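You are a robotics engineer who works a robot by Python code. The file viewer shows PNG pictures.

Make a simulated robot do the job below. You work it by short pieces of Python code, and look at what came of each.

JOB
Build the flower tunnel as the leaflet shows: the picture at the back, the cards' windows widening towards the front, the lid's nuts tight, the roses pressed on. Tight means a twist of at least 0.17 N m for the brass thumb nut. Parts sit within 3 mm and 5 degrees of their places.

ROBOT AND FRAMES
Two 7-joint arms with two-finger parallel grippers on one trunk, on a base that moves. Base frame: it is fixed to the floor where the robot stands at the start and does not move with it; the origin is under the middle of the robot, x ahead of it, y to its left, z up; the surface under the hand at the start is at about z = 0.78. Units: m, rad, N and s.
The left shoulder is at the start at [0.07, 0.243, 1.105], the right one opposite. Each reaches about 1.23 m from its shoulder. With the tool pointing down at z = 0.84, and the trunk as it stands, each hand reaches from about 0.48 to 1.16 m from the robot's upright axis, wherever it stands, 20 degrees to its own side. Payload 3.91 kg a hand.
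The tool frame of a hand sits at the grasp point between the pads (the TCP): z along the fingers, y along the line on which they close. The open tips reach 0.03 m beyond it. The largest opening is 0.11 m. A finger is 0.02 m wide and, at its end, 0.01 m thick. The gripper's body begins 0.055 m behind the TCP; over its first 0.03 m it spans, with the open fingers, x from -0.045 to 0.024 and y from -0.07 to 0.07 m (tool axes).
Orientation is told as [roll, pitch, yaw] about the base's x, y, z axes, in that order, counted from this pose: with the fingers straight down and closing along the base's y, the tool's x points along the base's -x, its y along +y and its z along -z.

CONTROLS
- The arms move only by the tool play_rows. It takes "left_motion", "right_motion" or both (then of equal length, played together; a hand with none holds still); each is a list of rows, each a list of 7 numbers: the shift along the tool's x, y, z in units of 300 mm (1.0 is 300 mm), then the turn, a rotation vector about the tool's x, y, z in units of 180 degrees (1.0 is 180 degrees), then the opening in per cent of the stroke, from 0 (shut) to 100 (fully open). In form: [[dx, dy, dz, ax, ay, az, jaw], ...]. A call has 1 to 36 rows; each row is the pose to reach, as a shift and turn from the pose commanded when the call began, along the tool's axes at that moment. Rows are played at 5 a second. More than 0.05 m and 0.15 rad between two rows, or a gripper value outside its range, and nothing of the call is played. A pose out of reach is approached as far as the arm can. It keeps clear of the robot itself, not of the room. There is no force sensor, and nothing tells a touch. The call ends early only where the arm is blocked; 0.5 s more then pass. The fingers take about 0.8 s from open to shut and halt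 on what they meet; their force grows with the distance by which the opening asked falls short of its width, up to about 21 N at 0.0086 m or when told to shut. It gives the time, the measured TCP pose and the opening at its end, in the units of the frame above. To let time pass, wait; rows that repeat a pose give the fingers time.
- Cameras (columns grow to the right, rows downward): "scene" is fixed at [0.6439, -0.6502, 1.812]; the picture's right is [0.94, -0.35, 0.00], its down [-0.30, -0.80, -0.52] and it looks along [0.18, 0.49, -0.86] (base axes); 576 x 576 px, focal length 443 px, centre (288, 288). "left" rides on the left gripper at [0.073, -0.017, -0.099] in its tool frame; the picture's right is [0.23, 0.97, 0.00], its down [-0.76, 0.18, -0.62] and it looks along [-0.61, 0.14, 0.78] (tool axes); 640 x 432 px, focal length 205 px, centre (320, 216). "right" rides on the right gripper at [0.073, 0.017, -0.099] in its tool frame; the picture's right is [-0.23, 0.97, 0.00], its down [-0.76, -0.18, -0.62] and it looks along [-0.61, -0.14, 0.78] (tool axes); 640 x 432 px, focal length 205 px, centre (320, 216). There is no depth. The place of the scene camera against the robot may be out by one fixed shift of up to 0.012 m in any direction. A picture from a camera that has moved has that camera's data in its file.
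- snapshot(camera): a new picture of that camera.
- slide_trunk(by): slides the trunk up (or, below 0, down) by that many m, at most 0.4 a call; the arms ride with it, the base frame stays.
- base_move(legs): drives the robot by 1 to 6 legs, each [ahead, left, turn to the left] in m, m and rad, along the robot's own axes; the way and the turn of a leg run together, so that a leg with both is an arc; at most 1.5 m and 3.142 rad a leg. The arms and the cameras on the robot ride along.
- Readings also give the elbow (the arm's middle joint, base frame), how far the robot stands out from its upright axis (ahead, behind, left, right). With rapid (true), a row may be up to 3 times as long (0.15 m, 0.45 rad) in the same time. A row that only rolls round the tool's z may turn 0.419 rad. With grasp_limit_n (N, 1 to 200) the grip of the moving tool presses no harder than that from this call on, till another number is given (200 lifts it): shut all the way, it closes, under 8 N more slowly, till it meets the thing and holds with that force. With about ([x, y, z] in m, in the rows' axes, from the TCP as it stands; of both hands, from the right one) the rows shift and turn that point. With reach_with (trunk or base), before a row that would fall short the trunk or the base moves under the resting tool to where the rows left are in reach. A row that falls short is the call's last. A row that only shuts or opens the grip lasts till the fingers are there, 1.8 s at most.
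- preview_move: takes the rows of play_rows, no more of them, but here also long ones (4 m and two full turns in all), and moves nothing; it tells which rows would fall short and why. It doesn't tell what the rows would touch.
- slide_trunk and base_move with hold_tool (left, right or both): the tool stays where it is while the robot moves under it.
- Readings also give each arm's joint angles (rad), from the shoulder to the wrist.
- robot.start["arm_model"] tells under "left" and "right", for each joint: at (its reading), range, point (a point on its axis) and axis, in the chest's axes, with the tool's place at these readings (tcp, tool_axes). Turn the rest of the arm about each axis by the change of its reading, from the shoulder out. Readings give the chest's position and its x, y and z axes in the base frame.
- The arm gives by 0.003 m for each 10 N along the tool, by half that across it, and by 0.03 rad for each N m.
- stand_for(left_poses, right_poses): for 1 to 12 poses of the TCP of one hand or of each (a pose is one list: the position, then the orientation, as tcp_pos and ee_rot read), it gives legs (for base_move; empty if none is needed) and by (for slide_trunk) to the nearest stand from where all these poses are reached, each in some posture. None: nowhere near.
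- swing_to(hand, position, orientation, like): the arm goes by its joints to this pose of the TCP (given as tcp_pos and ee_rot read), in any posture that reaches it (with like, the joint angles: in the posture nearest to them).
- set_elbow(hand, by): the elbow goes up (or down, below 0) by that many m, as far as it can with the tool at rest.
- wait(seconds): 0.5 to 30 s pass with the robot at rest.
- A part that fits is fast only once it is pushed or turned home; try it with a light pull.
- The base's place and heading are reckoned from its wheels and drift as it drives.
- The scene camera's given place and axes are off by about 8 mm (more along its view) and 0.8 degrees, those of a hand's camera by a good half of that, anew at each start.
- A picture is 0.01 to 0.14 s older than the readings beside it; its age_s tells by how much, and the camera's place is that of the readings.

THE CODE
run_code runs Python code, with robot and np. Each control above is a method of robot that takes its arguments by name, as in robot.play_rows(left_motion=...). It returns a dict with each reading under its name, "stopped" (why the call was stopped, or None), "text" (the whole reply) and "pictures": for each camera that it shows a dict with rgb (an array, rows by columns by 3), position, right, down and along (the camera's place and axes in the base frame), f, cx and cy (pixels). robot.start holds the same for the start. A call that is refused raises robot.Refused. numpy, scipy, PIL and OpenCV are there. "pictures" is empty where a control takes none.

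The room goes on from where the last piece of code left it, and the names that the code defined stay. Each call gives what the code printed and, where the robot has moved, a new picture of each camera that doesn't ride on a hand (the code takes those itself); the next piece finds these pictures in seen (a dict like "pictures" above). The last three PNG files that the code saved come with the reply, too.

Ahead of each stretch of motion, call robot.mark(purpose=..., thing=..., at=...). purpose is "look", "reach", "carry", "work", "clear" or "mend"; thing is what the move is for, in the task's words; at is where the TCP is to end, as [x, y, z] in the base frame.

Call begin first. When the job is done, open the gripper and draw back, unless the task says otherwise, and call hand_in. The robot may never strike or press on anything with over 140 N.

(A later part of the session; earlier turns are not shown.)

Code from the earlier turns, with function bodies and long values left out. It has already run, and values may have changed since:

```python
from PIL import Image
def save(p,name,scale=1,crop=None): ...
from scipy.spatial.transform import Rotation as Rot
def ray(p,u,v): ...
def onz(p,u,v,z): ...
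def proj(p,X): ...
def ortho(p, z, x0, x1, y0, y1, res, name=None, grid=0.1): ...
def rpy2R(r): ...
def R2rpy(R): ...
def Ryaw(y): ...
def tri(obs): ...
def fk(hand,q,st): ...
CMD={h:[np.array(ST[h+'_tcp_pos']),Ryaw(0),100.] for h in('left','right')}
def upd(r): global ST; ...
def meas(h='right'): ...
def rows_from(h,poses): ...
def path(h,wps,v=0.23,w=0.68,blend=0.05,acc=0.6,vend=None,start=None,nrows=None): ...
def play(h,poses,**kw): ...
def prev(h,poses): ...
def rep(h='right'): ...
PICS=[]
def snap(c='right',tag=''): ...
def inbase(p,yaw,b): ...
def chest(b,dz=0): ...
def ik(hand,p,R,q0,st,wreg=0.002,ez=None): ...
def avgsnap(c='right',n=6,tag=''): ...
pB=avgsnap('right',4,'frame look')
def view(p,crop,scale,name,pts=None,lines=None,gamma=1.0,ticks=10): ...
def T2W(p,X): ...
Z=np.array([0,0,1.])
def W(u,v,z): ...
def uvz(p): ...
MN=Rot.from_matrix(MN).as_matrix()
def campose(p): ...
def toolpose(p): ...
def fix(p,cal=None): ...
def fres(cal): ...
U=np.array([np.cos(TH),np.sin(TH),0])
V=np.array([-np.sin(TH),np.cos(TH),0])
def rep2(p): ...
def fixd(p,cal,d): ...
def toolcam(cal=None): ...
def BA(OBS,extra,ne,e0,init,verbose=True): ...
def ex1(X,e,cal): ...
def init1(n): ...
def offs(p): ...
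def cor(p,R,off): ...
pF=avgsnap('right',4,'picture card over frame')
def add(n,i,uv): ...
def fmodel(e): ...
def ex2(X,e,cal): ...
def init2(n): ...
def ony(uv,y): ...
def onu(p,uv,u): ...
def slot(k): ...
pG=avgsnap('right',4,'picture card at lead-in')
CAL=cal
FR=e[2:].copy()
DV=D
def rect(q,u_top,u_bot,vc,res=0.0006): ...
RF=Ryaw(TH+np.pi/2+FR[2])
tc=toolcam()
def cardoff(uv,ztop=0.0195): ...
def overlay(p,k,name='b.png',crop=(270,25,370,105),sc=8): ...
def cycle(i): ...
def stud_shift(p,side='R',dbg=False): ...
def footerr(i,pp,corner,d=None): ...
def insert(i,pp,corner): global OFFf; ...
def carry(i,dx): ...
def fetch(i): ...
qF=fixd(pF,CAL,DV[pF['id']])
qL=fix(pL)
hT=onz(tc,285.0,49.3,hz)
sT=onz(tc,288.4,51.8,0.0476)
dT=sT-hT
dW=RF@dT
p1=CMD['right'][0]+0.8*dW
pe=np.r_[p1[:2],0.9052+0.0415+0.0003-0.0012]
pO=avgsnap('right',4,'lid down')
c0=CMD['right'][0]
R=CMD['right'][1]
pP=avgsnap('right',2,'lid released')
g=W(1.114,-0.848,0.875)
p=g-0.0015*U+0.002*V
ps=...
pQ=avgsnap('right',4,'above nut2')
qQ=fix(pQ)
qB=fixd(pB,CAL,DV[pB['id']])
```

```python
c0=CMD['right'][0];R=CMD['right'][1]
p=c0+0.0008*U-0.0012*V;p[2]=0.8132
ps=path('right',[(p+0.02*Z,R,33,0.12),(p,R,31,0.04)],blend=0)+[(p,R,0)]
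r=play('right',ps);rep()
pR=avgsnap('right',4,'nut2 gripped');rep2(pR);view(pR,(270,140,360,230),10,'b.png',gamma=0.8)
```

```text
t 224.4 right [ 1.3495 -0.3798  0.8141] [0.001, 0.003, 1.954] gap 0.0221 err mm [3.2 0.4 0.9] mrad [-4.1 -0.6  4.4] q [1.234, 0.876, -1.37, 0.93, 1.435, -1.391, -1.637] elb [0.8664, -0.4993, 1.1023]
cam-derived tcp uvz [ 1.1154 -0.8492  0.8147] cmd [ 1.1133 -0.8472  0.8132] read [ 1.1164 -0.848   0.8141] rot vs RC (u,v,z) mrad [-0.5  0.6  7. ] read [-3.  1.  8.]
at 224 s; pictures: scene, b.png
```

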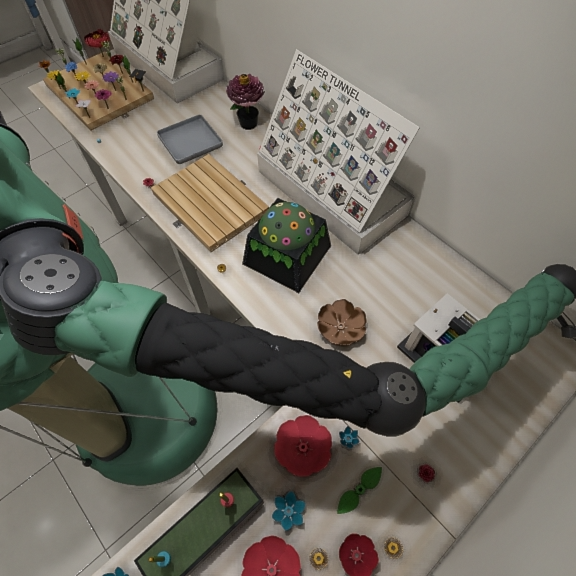

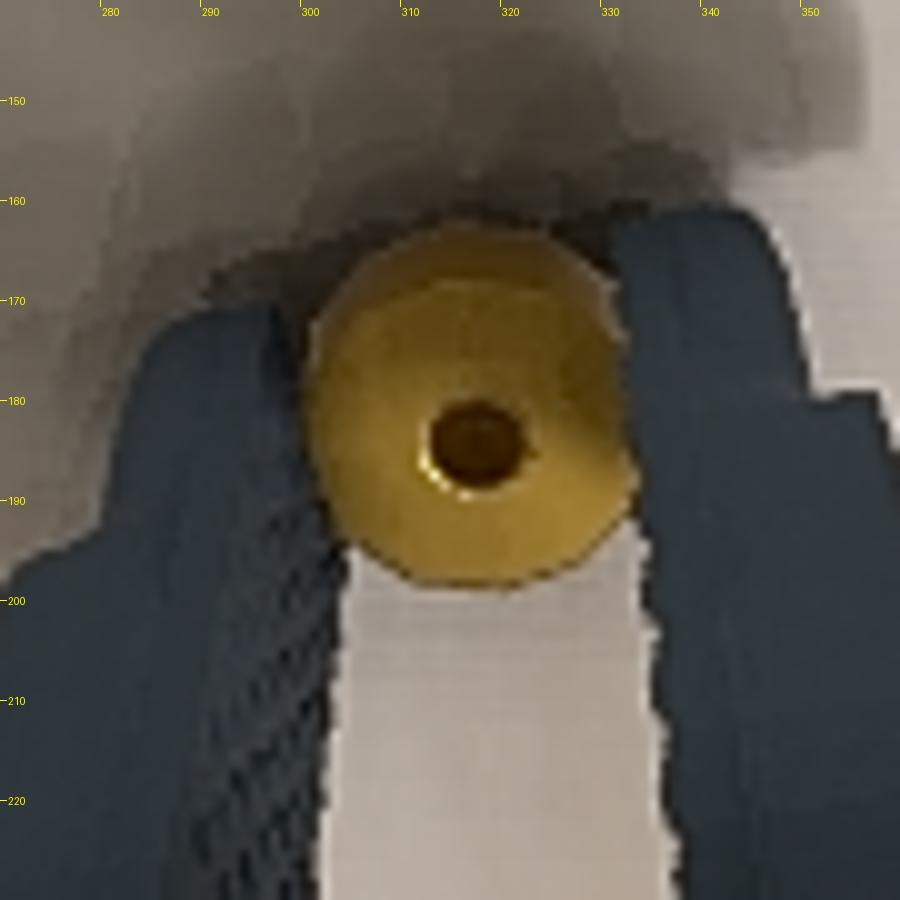

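```python
nT=onz(tc,317.7,184.5,0.0227);print('nut in tool',nT)
M=fmodel(FR);stud=M['Rst'];Y0=3.42
R1=Ryaw(Y0);g=stud+(0.0327+0.025)*Z-R1@np.r_[nT[:2],0]
p=g-0.002*U+0.001*V-0.001*Z;c0=CMD['right'][0]
robot.mark(purpose='carry',thing='brass thumb nut, onto the right stud',at=[float(x) for x in np.r_[g[:2],0.95]])
ps=path('right',[(c0+0.015*Z,None,0,0.08),(np.r_[c0[:2],1.01],None,0),(np.r_[p[:2],1.005],R1,0),(p,R1,0,0.05)],blend=[0,0.05,0.02])
print(len(ps),prev('right',ps))
r=play('right',ps);rep()
pS=avgsnap('right',4,'nut2 above stud');rep2(pS);q=fix(pS);view(q,(270,120,360,210),10,'b.png',gamma=0.8,pts=[stud]);save(pS,'r.png',1.5)
```

```text
nut in tool [-6.87794026e-04  4.10562601e-05  2.27000000e-02]
20 every row is in reach
t 228.9 right [ 1.1786 -0.4487  0.9792] [0.004, 0.002, -2.865] gap 0.0221 err mm [3.5 0.5 0.8] mrad [-3.3 -3.  -1.8] q [1.306, 1.309, -1.335, 1.566, 1.496, -1.545, -2.897] elb [0.7208, -0.6666, 1.1846]
cam-derived tcp uvz [ 0.9281 -0.8504  0.9799] cmd [ 0.9287 -0.8487  0.9784] read [ 0.9321 -0.8494  0.9792] rot vs RC (u,v,z) mrad [  -3.7    3.5 1472.9] read [  -4.6    1.8 1472.1]
at 229 s; pictures: scene, b.png, r.png
```

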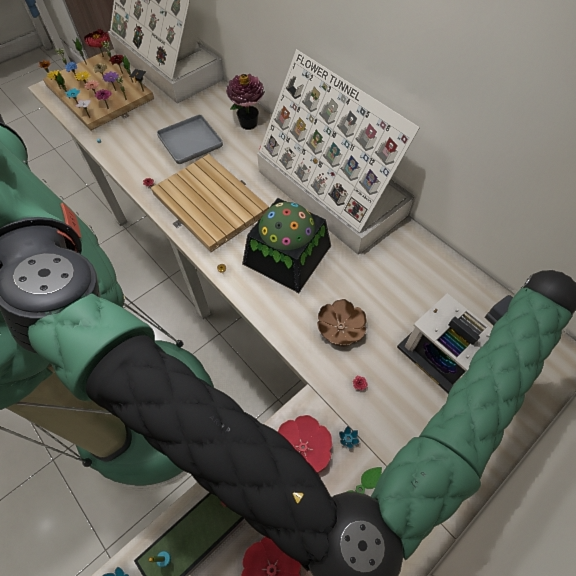

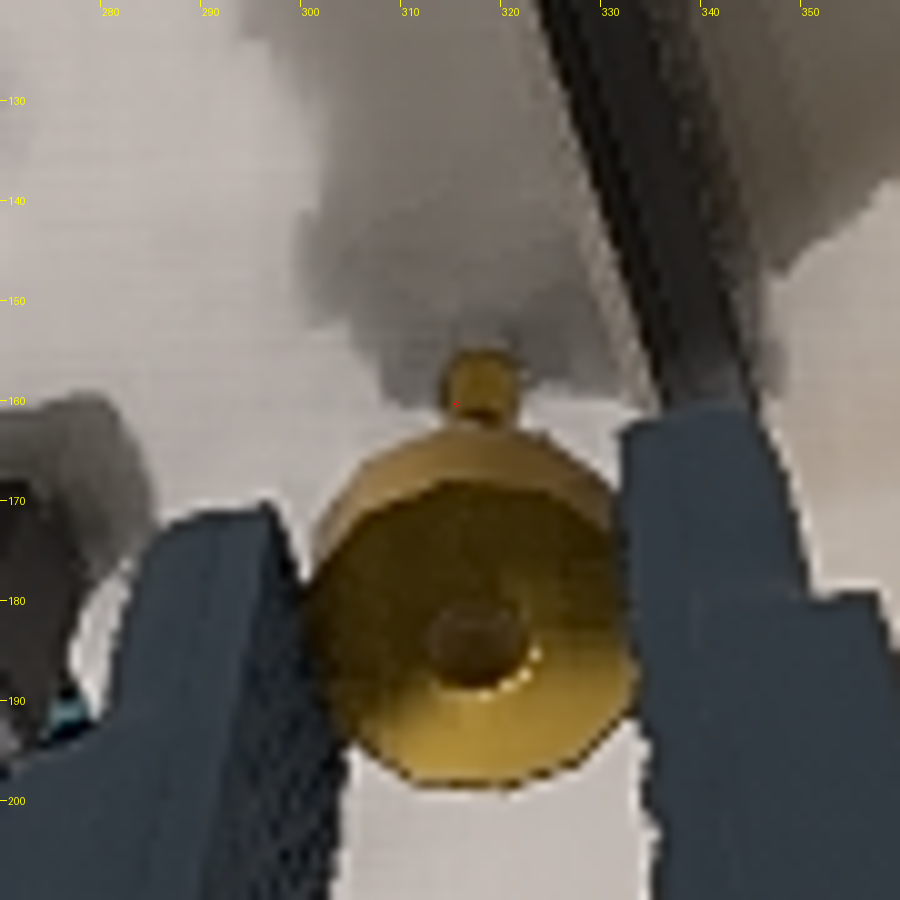

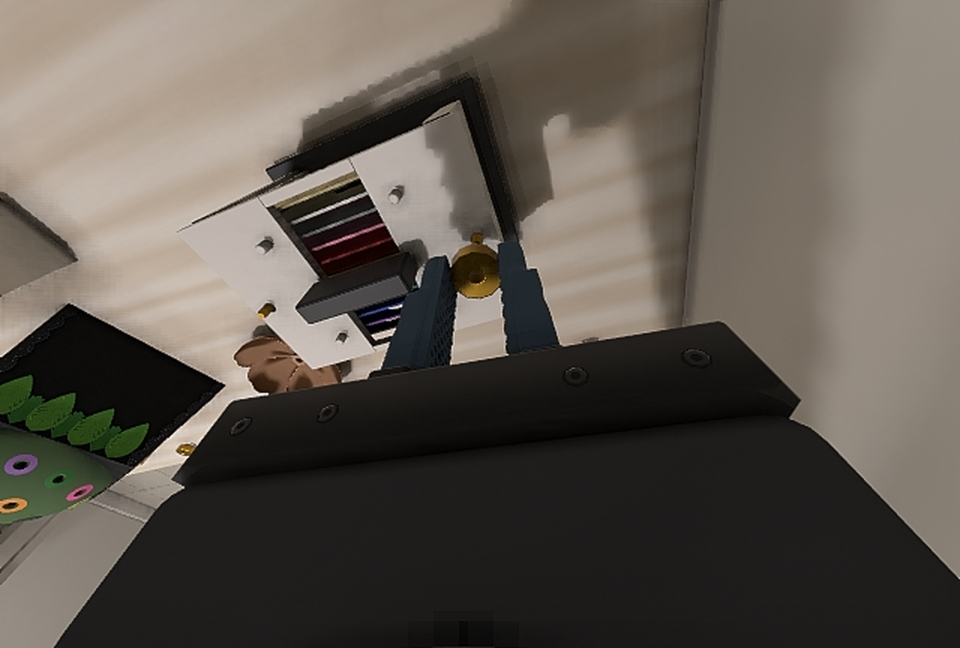

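```python
dd=np.array([p['R'].T@(p['position']-p['tcp']) for p in PICS if p['cam']=='right']);print('mount',dd.mean(0),dd.std(0),len(dd))
dr=np.array([Rot.from_matrix(p['R'].T@campose(p)@MN.T).as_rotvec() for p in PICS if p['cam']=='right']);print(dr.mean(0),dr.std(0))
zt=(toolpose(pS)[0][2]+meas()[0][2])/2
sT=onz(tc,318.0,158.3,zt-0.9115);print('stud base in tool',sT,'nut',nT)
an=np.linspace(0,2*np.pi,25)
def circ(c,r): return np.array([c+r*np.array([np.cos(a),np.sin(a),0]) for a in an])
tq=dict(tc,rgb=pS['rgb'])
view(tq,(300,145,340,175),25,'a.png',gamma=0.7,ticks=5,lines=[circ(sT,0.003),circ(sT-[0,0,0.008],0.003)])
view(pS,(110,60,350,250),5,'b.png',gamma=0.9)
```

```text
mount [ 0.07401861  0.01780827 -0.09898452] [0.00079628 0.00082681 0.00075143] 64
[ 0.00027201 -0.00105933 -0.00111504] [0.00129026 0.00108589 0.0012413 ]
stud base in tool [-9.60213676e-04 -5.48657000e-05  6.80470549e-02] nut [-6.87794026e-04  4.10562601e-05  2.27000000e-02]
at 229 s; pictures: a.png, b.png
```

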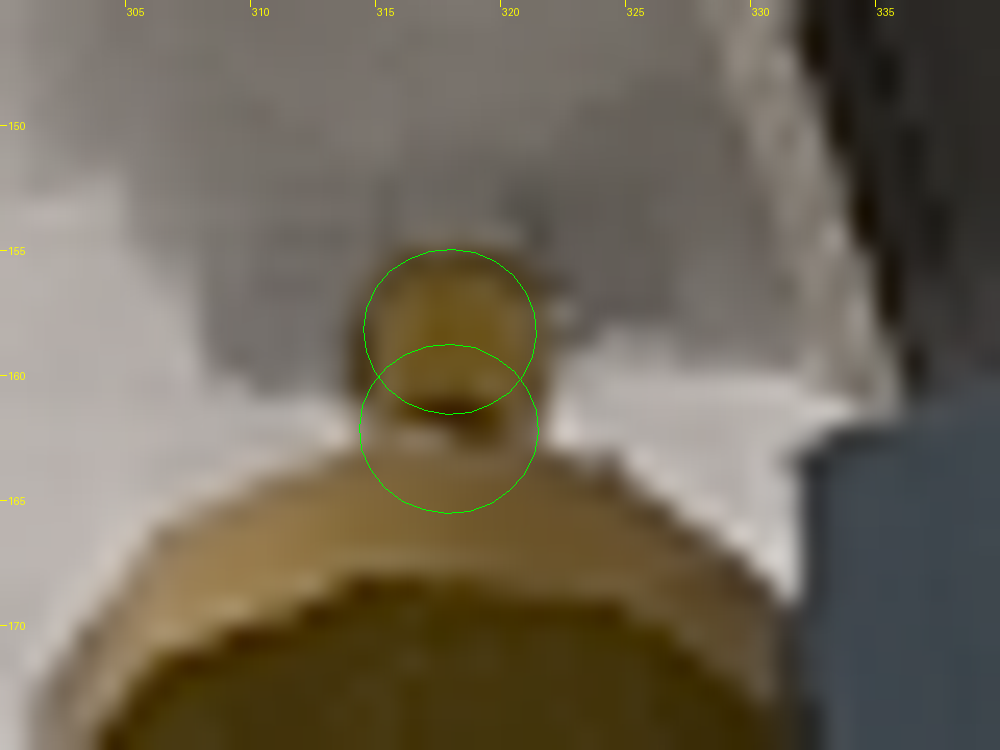

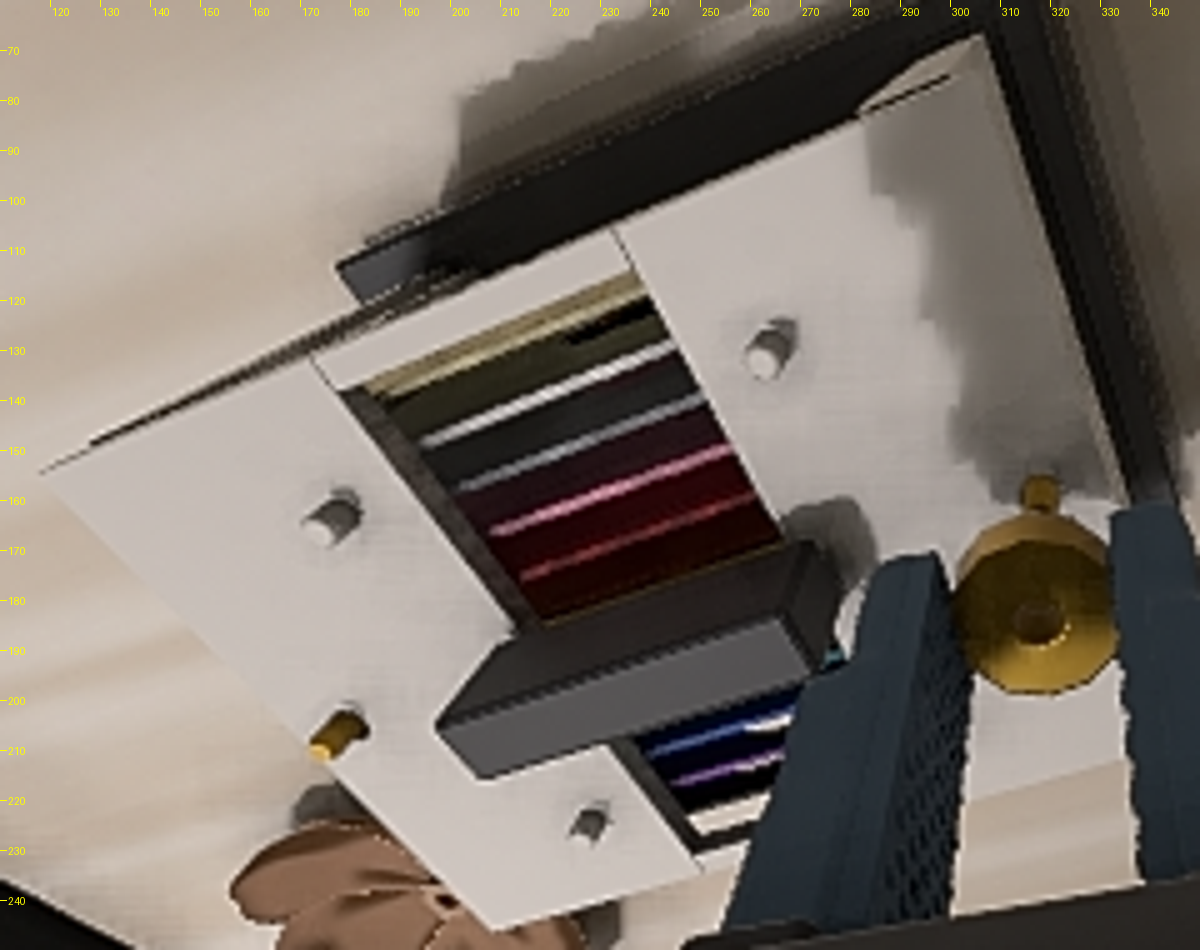

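```python
c0=CMD['right'][0];R=CMD['right'][1]
d=R@np.r_[(sT-nT)[:2],0]
p=c0+d;p[2]=0.9505
ps=path('right',[(p+0.009*Z,R,0,0.06),(p,R,0,0.015)],blend=0)
r=play('right',ps);rep()
pT=avgsnap('right',4,'nut2 on stud');rep2(pT);view(pT,(230,100,370,230),7,'b.png',gamma=0.8)
```

```text
t 230.2 right [ 1.1802 -0.4497  0.9518] [0.002, 0.004, -2.865] gap 0.0221 err mm [ 5.4 -0.5  1.3] mrad [-0.8 -4.4 -1.8] q [1.269, 1.306, -1.342, 1.557, 1.489, -1.501, -2.901] elb [0.7206, -0.6644, 1.1801]
cam-derived tcp uvz [ 0.9306 -0.8508  0.9518] cmd [ 0.9284 -0.8485  0.9505] read [ 0.9333 -0.851   0.9518] rot vs RC (u,v,z) mrad [-3.1000e+00  1.2000e+00  1.4705e+03] read [-4.7000e+00 -1.3000e+00  1.4721e+03]
at 230 s; pictures: scene, b.png
```

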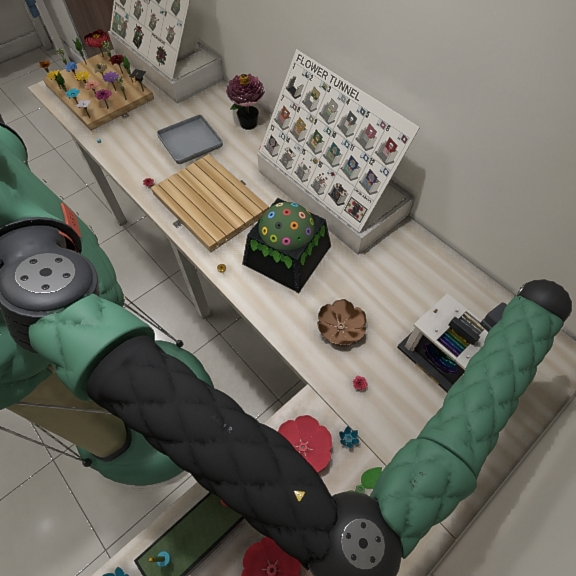

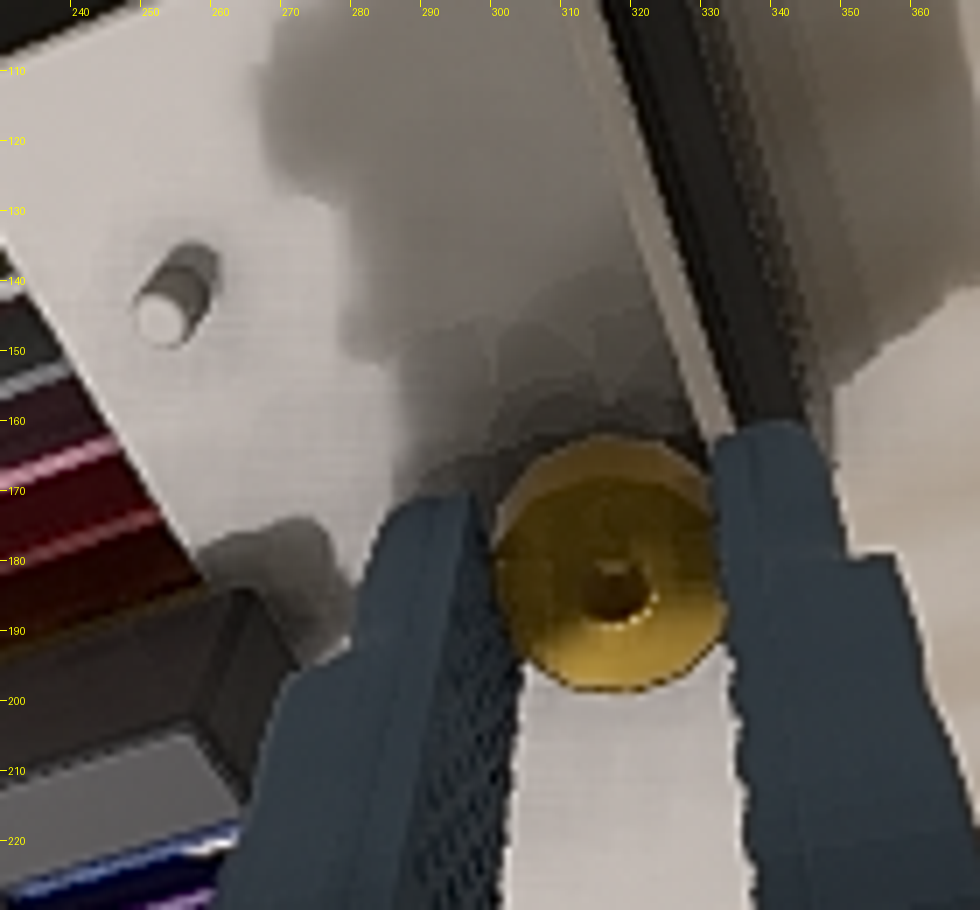

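```python
p=CMD['right'][0]-0.0008*U+0.0004*V;p[2]=0.9455
r=play('right',path('right',[(p,R,0)],v=0.012));rep()
pU=avgsnap('right',4,'nut2 on thread');rep2(pU);view(pU,(230,100,370,230),7,'b.png',gamma=0.8)
```

```text
t 231.1 right [ 1.18   -0.4497  0.9517] [0.007, 0.007, -2.866] gap 0.0221 err mm [ 6.1 -0.6  6.2] mrad [-4.8 -8.6 -2.8] q [1.267, 1.306, -1.342, 1.557, 1.485, -1.496, -2.901] elb [0.7206, -0.6644, 1.1801]
cam-derived tcp uvz [ 0.9299 -0.8497  0.9524] cmd [ 0.9276 -0.8481  0.9455] read [ 0.9331 -0.8509  0.9517] rot vs RC (u,v,z) mrad [-8.4000e+00  6.0000e-01  1.4715e+03] read [-1.0800e+01  5.0000e-01  1.4711e+03]
at 231 s; pictures: scene, b.png
```

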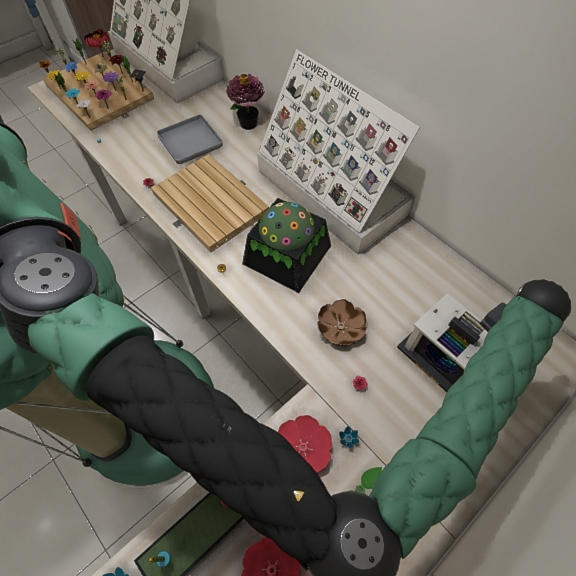

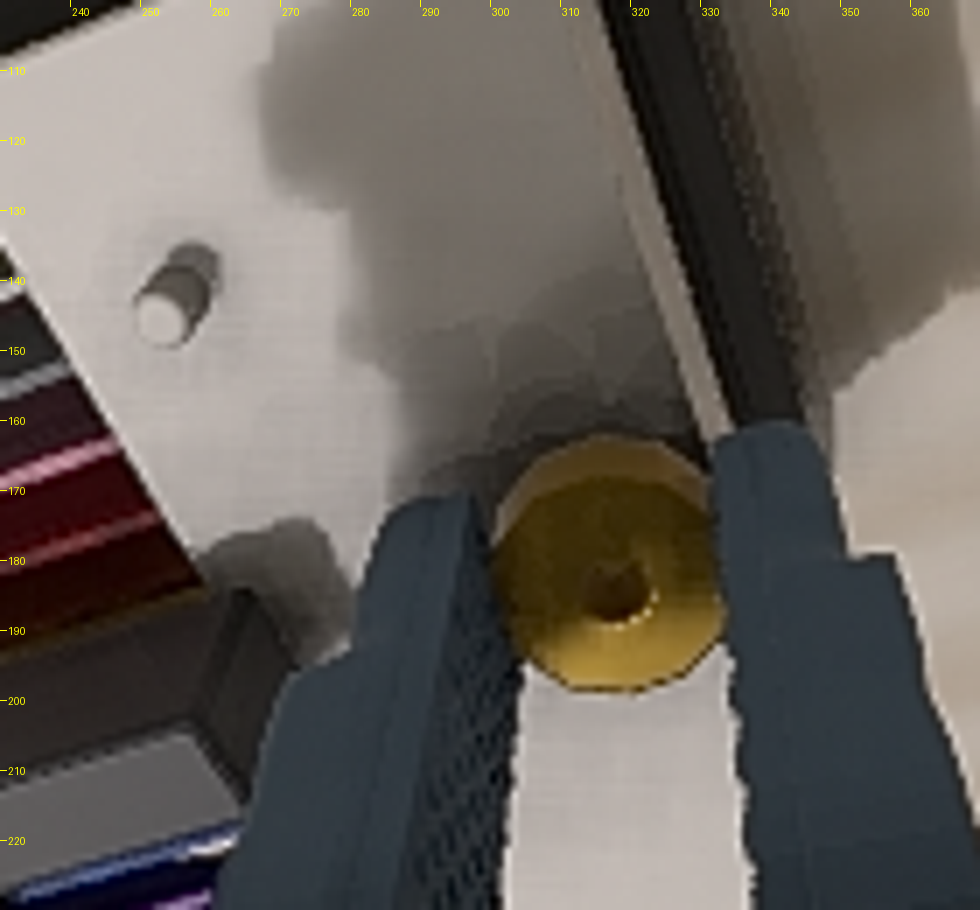

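```python
def twist(ang,z1,jaw=0,axT=None,step=0.36,z0=None,dxy=None,jaw0=None):
    """roll by ang (rad, below 0 = clockwise from above) about the vertical through the tool point axT."""
    axT=np.r_[(nT if axT is None else axT)[:2],0];p0,Rc,j0=CMD['right'];ax=p0+Rc@axT
    n=max(2,int(np.ceil(abs(ang)/step))+1);w=np.ones(n);w[0]=w[-1]=0.5;s=np.cumsum(w)/w.sum()
    out=[]
    for k,t in enumerate(s):
        R=Rot.from_rotvec([0,0,ang*t]).as_matrix()@Rc;p=ax-R@axT
        za=p0[2] if z0 is None else z0;p[2]=za+(z1-za)*t
        if dxy is not None: p[:2]+=dxy[:2]*min(1,3*t)
        out.append((p,R,jaw))
    return out
def yawlag(p):
    a=Rot.from_matrix(toolpose(p)[1]@CMD['right'][1].T).as_rotvec()[2];b=Rot.from_matrix(meas()[1]@CMD['right'][1].T).as_rotvec()[2]
    print('yaw lag mrad cam %.1f read %.1f'%(a*1e3,b*1e3),'z cam %.4f read %.4f cmd %.4f'%(toolpose(p)[0][2],meas()[0][2],CMD['right'][0][2]))
robot.mark(purpose='work',thing='screw the right brass thumb nut down',at=[float(x) for x in np.r_[meas()[0][:2],0.944]])
ps=twist(-5.75,0.9462,z0=0.9485,dxy=0.0008*U-0.0004*V)
r=play('right',ps);rep()
pV=avgsnap('right',4,'nut2 turn 1');yawlag(pV);view(pV,(230,100,400,230),7,'b.png',gamma=0.8)
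```

```text
Traceback (most recent call last):
  File "code60", line 18, in <module>
    r=play('right',ps);rep()
  File "code5", line 60, in play
    r=upd(robot.play_rows(**{h+'_motion':rows_from(h,ch)},**kw))
          ~~~~~~~~~~~~~~~^^^^^^^^^^^^^^^^^^^^^^^^^^^^^^^^^^^^^^
Refused: row 1 steps farther than a row can; nothing moved
at 231 s; pictures: scene
```

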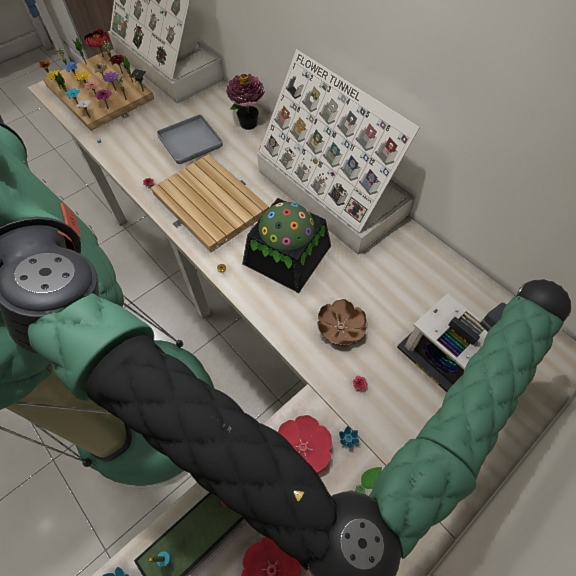

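```python
def play_roll(ps,**kw):
    rows=np.array(rows_from('right',ps));rows[:,5]=np.unwrap(np.r_[0,rows[:,5]]*np.pi)[1:]/np.pi;rows[:,3:5]=0
    r=upd(robot.play_rows(right_motion=rows.tolist(),**kw));CMD['right']=[ps[-1][0].copy(),ps[-1][1].copy(),ps[-1][2]]
    if r['stopped']: print('STOPPED',r['text'])
    return r
def twist(ang,shift=None,jaw=0,step=0.38,jaw1=None):
    """short first row with the shift, then pure roll rows (ang<0: clockwise from above)"""
    p0,Rc,j0=CMD['right'];p=p0+(0 if shift is None else shift);a0=np.sign(ang)*min(0.12,abs(ang)/2)
    n=max(2,int(np.ceil((abs(ang)-0.12)/step+0.5)));w=np.ones(n);w[-1]=0.5
    A=np.r_[a0,a0+(ang-a0)*np.cumsum(w)/w.sum()]
    return [(p.copy(),Rot.from_rotvec([0,0,a]).as_matrix()@Rc,jaw) for a in A]
ps=twist(-5.75,shift=0.0008*U-0.0004*V+0.0015*Z)
r=play_roll(ps);rep()
pV=avgsnap('right',4,'nut2 turn 1');yawlag(pV);view(pV,(230,100,400,230),7,'b.png',gamma=0.8)
```

```text
t 234.9 right [ 1.1782 -0.4491  0.9504] [0.001, -0.001, -2.325] gap 0.0221 err mm [3.4 0.1 3.4] mrad [-1.4 -0.   5. ] q [1.255, 1.302, -1.318, 1.553, 1.487, -1.515, 2.838] elb [0.7221, -0.6631, 1.171]
yaw lag mrad cam 5.9 read 5.0 z cam 0.9509 read 0.9504 cmd 0.9470
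at 235 s; pictures: scene, b.png
```

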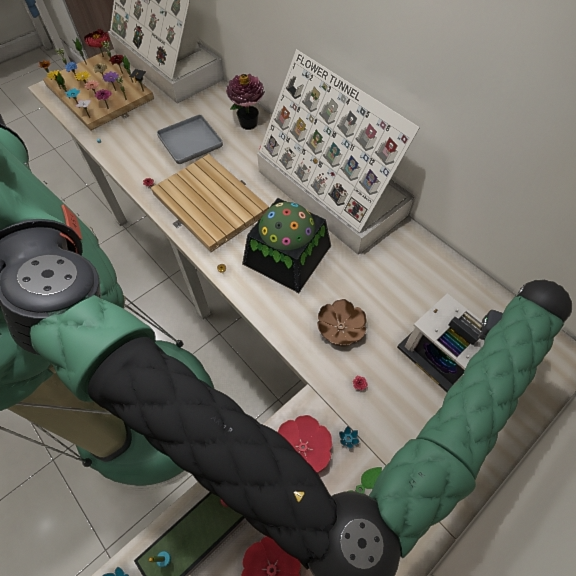

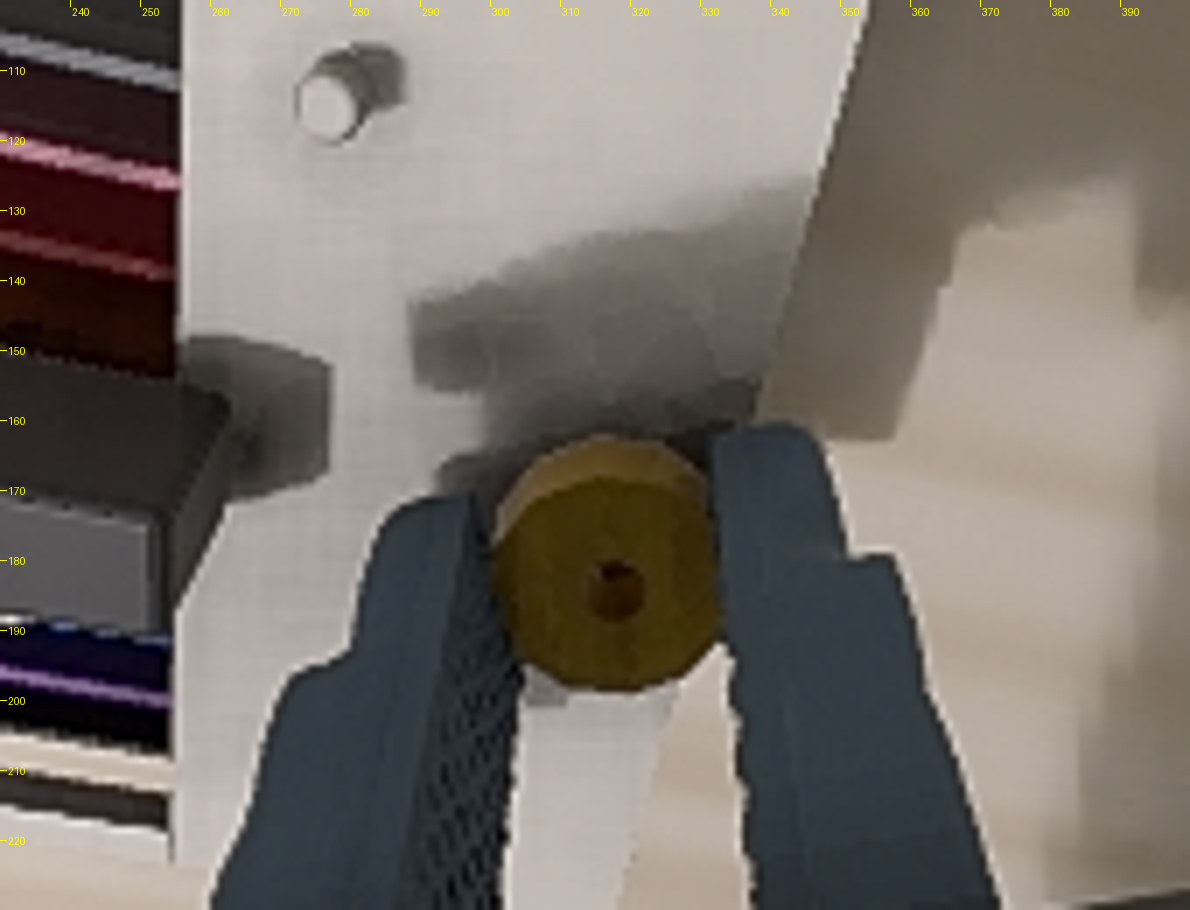

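```python
a=onz(tc,316.5,168.1,0.0227);o,d_=ray(tc,316.5,162.3);print('nut side: top edge',a,'bottom z',(o+d_*(a[0]-o[0])/d_[0]))
def stroke(zc,ang=5.75,dz=-0.0012,jaw=30,dxy=np.zeros(3),back=None):
    p0,Rc,_=CMD['right'];p=p0+dxy;p[2]=zc
    rows=[(p.copy(),Rc,jaw)]
    play_roll(rows)
    ps=twist(ang if back is None else back,jaw=jaw);play_roll(ps+[(ps[-1][0],ps[-1][1],0)])
    rep();pg=avgsnap('right',2,'regrip');yawlag(pg)
    r=play_roll(twist(-ang,shift=dz*Z));rep()
    pe=avgsnap('right',2,'stroke end');yawlag(pe)
    a=view(pg,(250,110,380,220),5,None,gamma=0.8);b=view(pe,(250,110,380,220),5,None,gamma=0.8)
    o=Image.new('RGB',(a.width*2,a.height));o.paste(a,(0,0));o.paste(b,(a.width,0));o.save('a.png')
    return pg,pe
pg,pe=stroke(0.9497,dxy=0.0006*U)
```

```text
nut side: top edge [0.01144692 0.00216513 0.0227    ] bottom z [0.01144692 0.00206291 0.03176946]
t 239.8 right [ 1.1784 -0.4482  0.9513] [0.002, 0.001, -2.861] gap 0.0238 err mm [3.  0.8 1.6] mrad [-1.6 -1.5  2.2] q [1.312, 1.306, -1.393, 1.553, 1.503, -1.496, -2.906] elb [0.7237, -0.6627, 1.1827]
yaw lag mrad cam 2.2 read 2.2 z cam 0.9509 read 0.9513 cmd 0.9497
t 243.6 right [ 1.1781 -0.4508  0.9498] [-0.001, -0.004, -2.33] gap 0.0225 err mm [ 2.7 -1.8  1.3] mrad [-2.2  3.5 -0. ] q [1.264, 1.302, -1.33, 1.552, 1.491, -1.513, 2.843] elb [0.7221, -0.6623, 1.1727]
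yaw lag mrad cam -0.1 read -0.0 z cam 0.9499 read 0.9498 cmd 0.9485
at 244 s; pictures: scene, a.png
```

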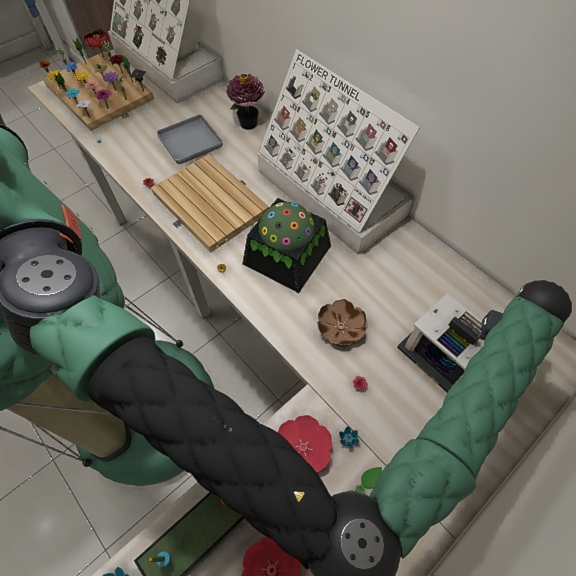

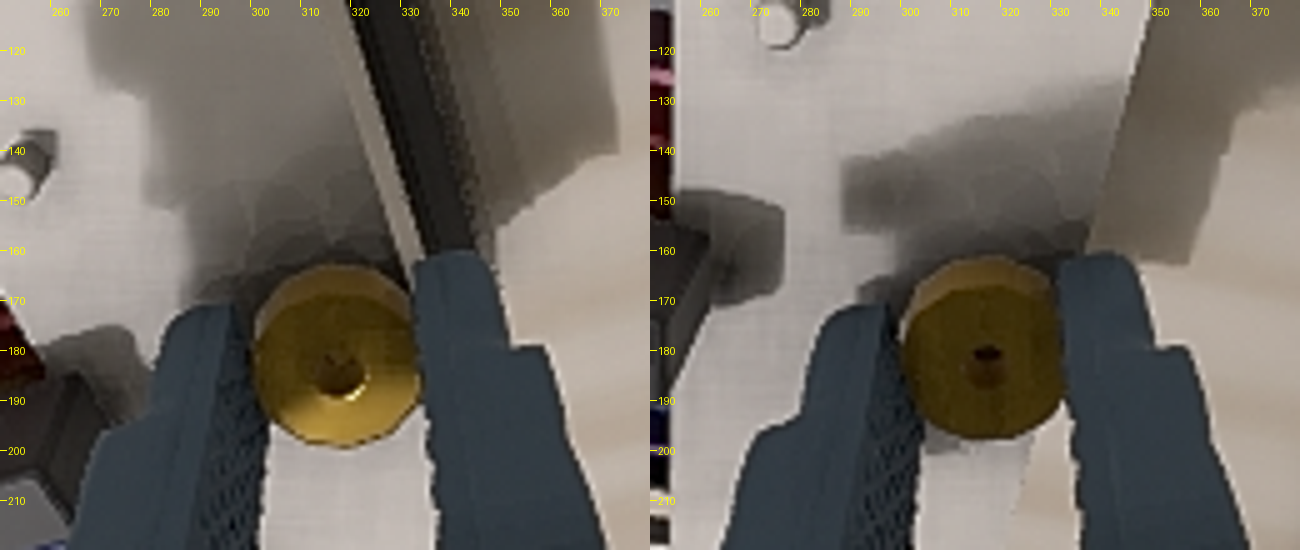

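```python
def nutpos(p,zg):
    """fit the nut's top hole centre by the outline of the brass disc"""
    a=np.asarray(p['rgb'],np.float32)[150:210,290:345];sat=(a[...,0]-a[...,2])/(a[...,0]+10)
    w=np.clip((sat-0.25)/0.2,0,1);col=w[:,22:32].mean(1);ys=np.where(col>0.5)[0]
    return (round(float(150+ys[0]+1-col[ys[0]-1:ys[0]+1].sum()),1),round(float(150+ys[-1]+col[ys[-1]:ys[-1]+2].sum()),1))
for p_ in(pR,pT,pV,pg,pe): print(p_['tag'],nutpos(p_,0))
def stroke(zc,ang=5.75,dz=-0.0012,jaw=30,dxy=np.zeros(3),back=None):
    p0,Rc,_=CMD['right'];sh=dxy+(zc-p0[2])*Z
    ps=twist(ang if back is None else back,shift=sh,jaw=jaw,step=0.41)
    play_roll([(p0,Rc,jaw)]+ps+[(ps[-1][0],ps[-1][1],0)])
    rep();pg=avgsnap('right',2,'regrip');yawlag(pg);print(nutpos(pg,0))
    r=play_roll(twist(-ang,shift=dz*Z,step=0.40));rep()
    pe=avgsnap('right',2,'stroke end');yawlag(pe);print(nutpos(pe,0))
    a=view(pg,(240,100,380,220),5,None,gamma=0.8);b=view(pe,(240,100,380,220),5,None,gamma=0.8)
    o=Image.new('RGB',(a.width*2,a.height));o.paste(a,(0,0));o.paste(b,(a.width,0));o.save('a.png')
    return pg,pe
pg,pe=stroke(0.9482)
```

```text
nut2 gripped (161.2, 199.0)
nut2 on stud (162.2, 199.0)
nut2 turn 1 (162.7, 198.7)
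regrip (162.4, 199.3)
stroke end (161.7, 198.0)
t 248.4 right [ 1.1786 -0.4497  0.9497] [0.005, 0.002, -2.857] gap 0.0237 err mm [ 3.2 -0.7  1.5] mrad [-4.2 -3.3  6.2] q [1.3, 1.306, -1.375, 1.557, 1.494, -1.497, -2.909] elb [0.7232, -0.6636, 1.1773]
yaw lag mrad cam 8.5 read 6.2 z cam 0.9491 read 0.9497 cmd 0.9482
(162.3, 199.3)
t 252.1 right [ 1.1773 -0.4516  0.9478] [0.003, -0.007, -2.332] gap 0.0224 err mm [ 1.9 -2.6  0.8] mrad [-7.1  2.6 -2. ] q [1.246, 1.302, -1.316, 1.552, 1.484, -1.511, 2.845] elb [0.7227, -0.6624, 1.1754]
yaw lag mrad cam -1.0 read -2.0 z cam 0.9476 read 0.9478 cmd 0.9470
(160.6, 197.0)
at 252 s; pictures: scene, a.png
```

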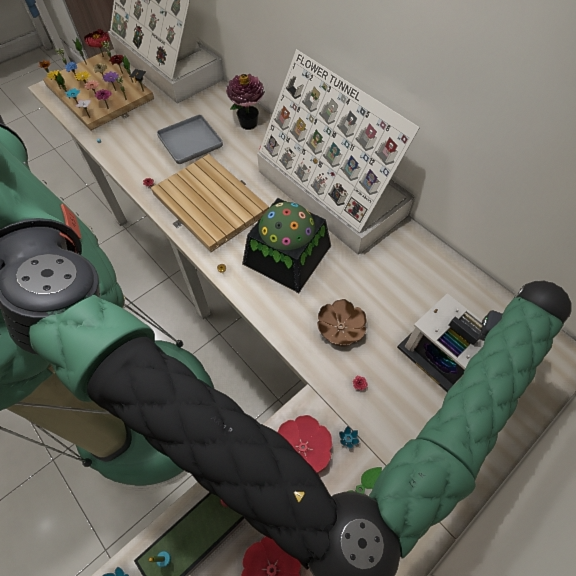

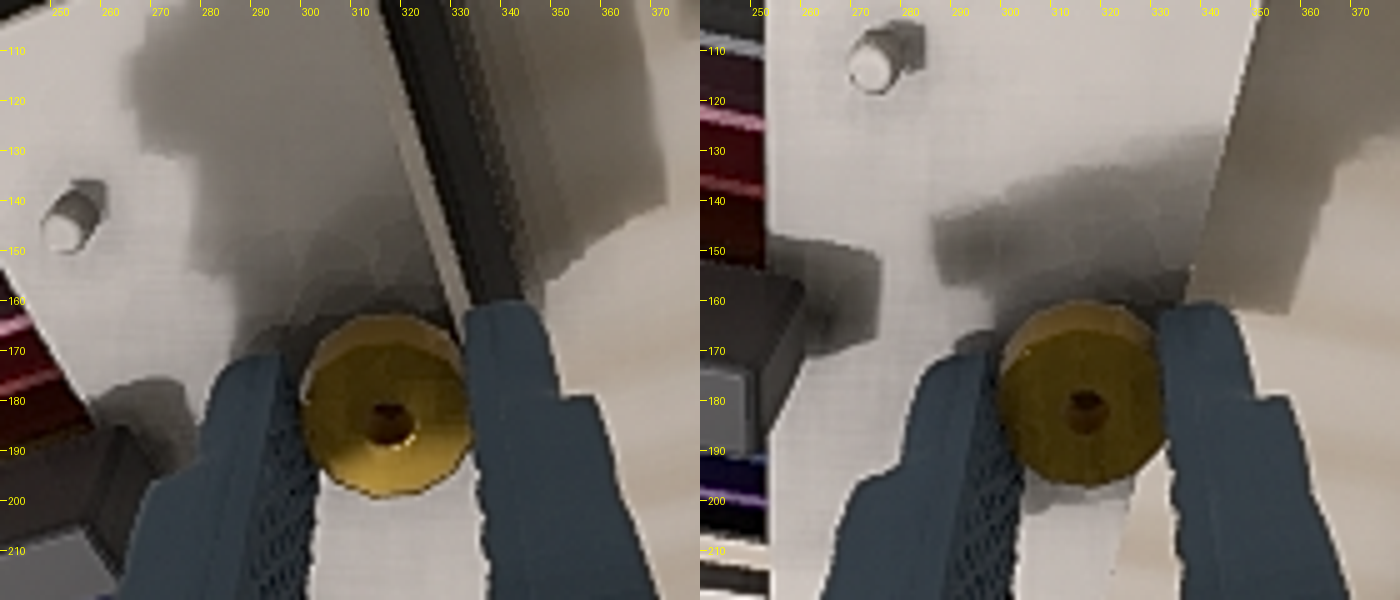

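```python
pg,pe=stroke(0.9468)
```

```text
t 257.0 right [ 1.1769 -0.4501  0.948 ] [0.004, -0.001, -2.86] gap 0.0238 err mm [ 1.5 -1.1  1.2] mrad [-4.1 -0.1  3.2] q [1.297, 1.306, -1.377, 1.555, 1.497, -1.496, -2.906] elb [0.7213, -0.6649, 1.181]
yaw lag mrad cam 3.5 read 3.2 z cam 0.9489 read 0.9480 cmd 0.9468
(160.8, 197.6)
t 260.6 right [ 1.1789 -0.4499  0.9477] [-0.001, -0.003, -2.328] gap 0.0225 err mm [ 3.5 -0.9  2.1] mrad [-1.5  2.8  2. ] q [1.258, 1.3, -1.326, 1.55, 1.491, -1.51, 2.841] elb [0.7243, -0.6616, 1.1721]
yaw lag mrad cam 1.7 read 2.0 z cam 0.9488 read 0.9477 cmd 0.9456
(163.6, 199.4)
at 261 s; pictures: scene, a.png
```

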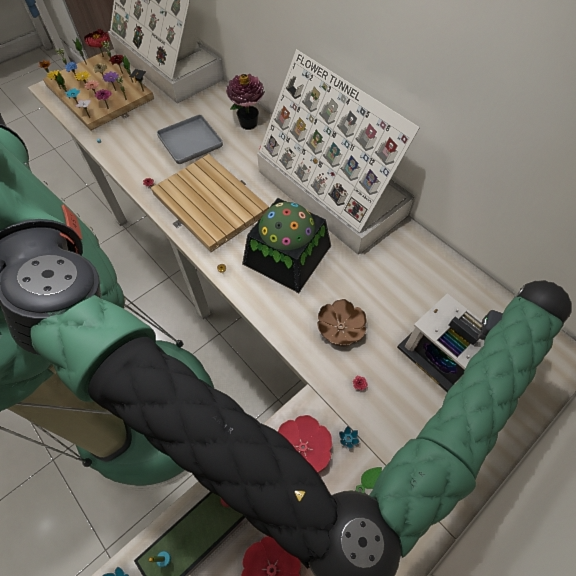

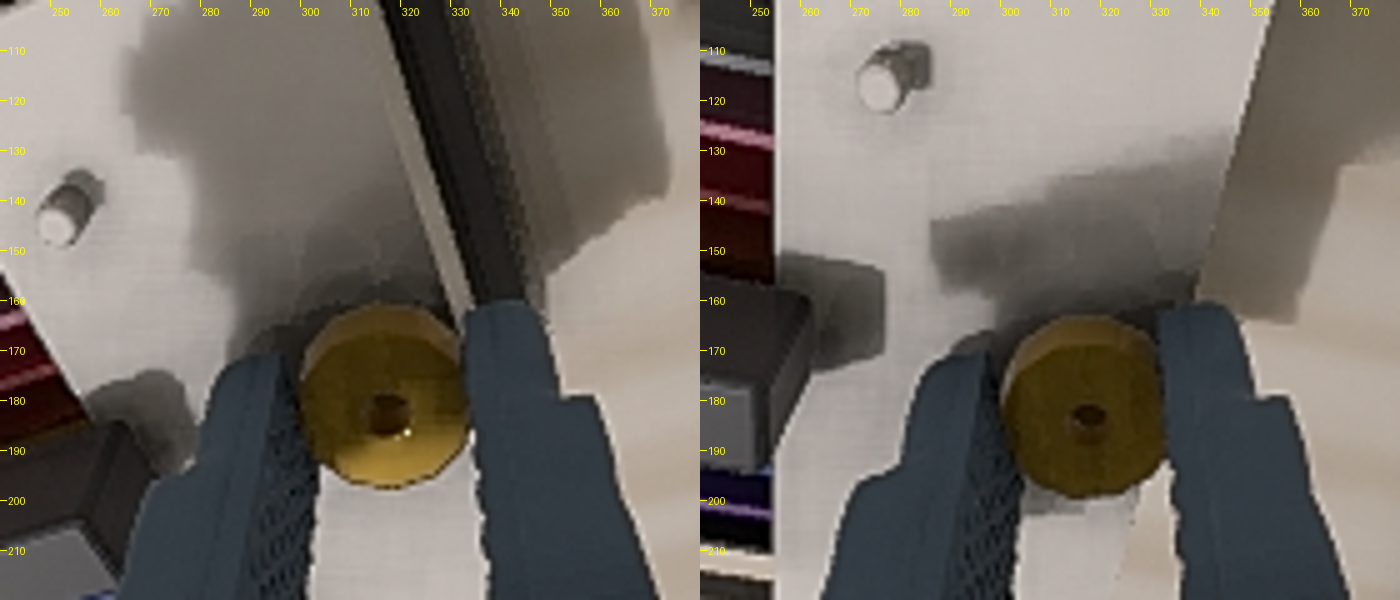

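```python
pg,pe=stroke(0.9462,dz=-0.001)
view(pe,(295,155,340,205),16,'b.png',gamma=0.6,ticks=5)
```

```text
t 265.6 right [ 1.1781 -0.4496  0.9467] [0.005, 0.003, -2.859] gap 0.024 err mm [ 2.7 -0.6  0.5] mrad [-4.  -4.3  4.2] q [1.292, 1.306, -1.374, 1.557, 1.494, -1.492, -2.906] elb [0.721, -0.6658, 1.1814]
yaw lag mrad cam 4.9 read 4.2 z cam 0.9474 read 0.9467 cmd 0.9462
(162.0, 199.0)
t 269.3 right [ 1.1784 -0.45    0.9454] [0.002, 0.002, -2.332] gap 0.0237 err mm [ 3.  -1.   0.2] mrad [ 0.1 -2.8 -2. ] q [1.232, 1.302, -1.304, 1.555, 1.48, -1.504, 2.845] elb [0.7213, -0.6636, 1.171]
yaw lag mrad cam -1.2 read -2.0 z cam 0.9470 read 0.9454 cmd 0.9452
(163.6, 199.8)
at 269 s; pictures: scene, a.png, b.png
```

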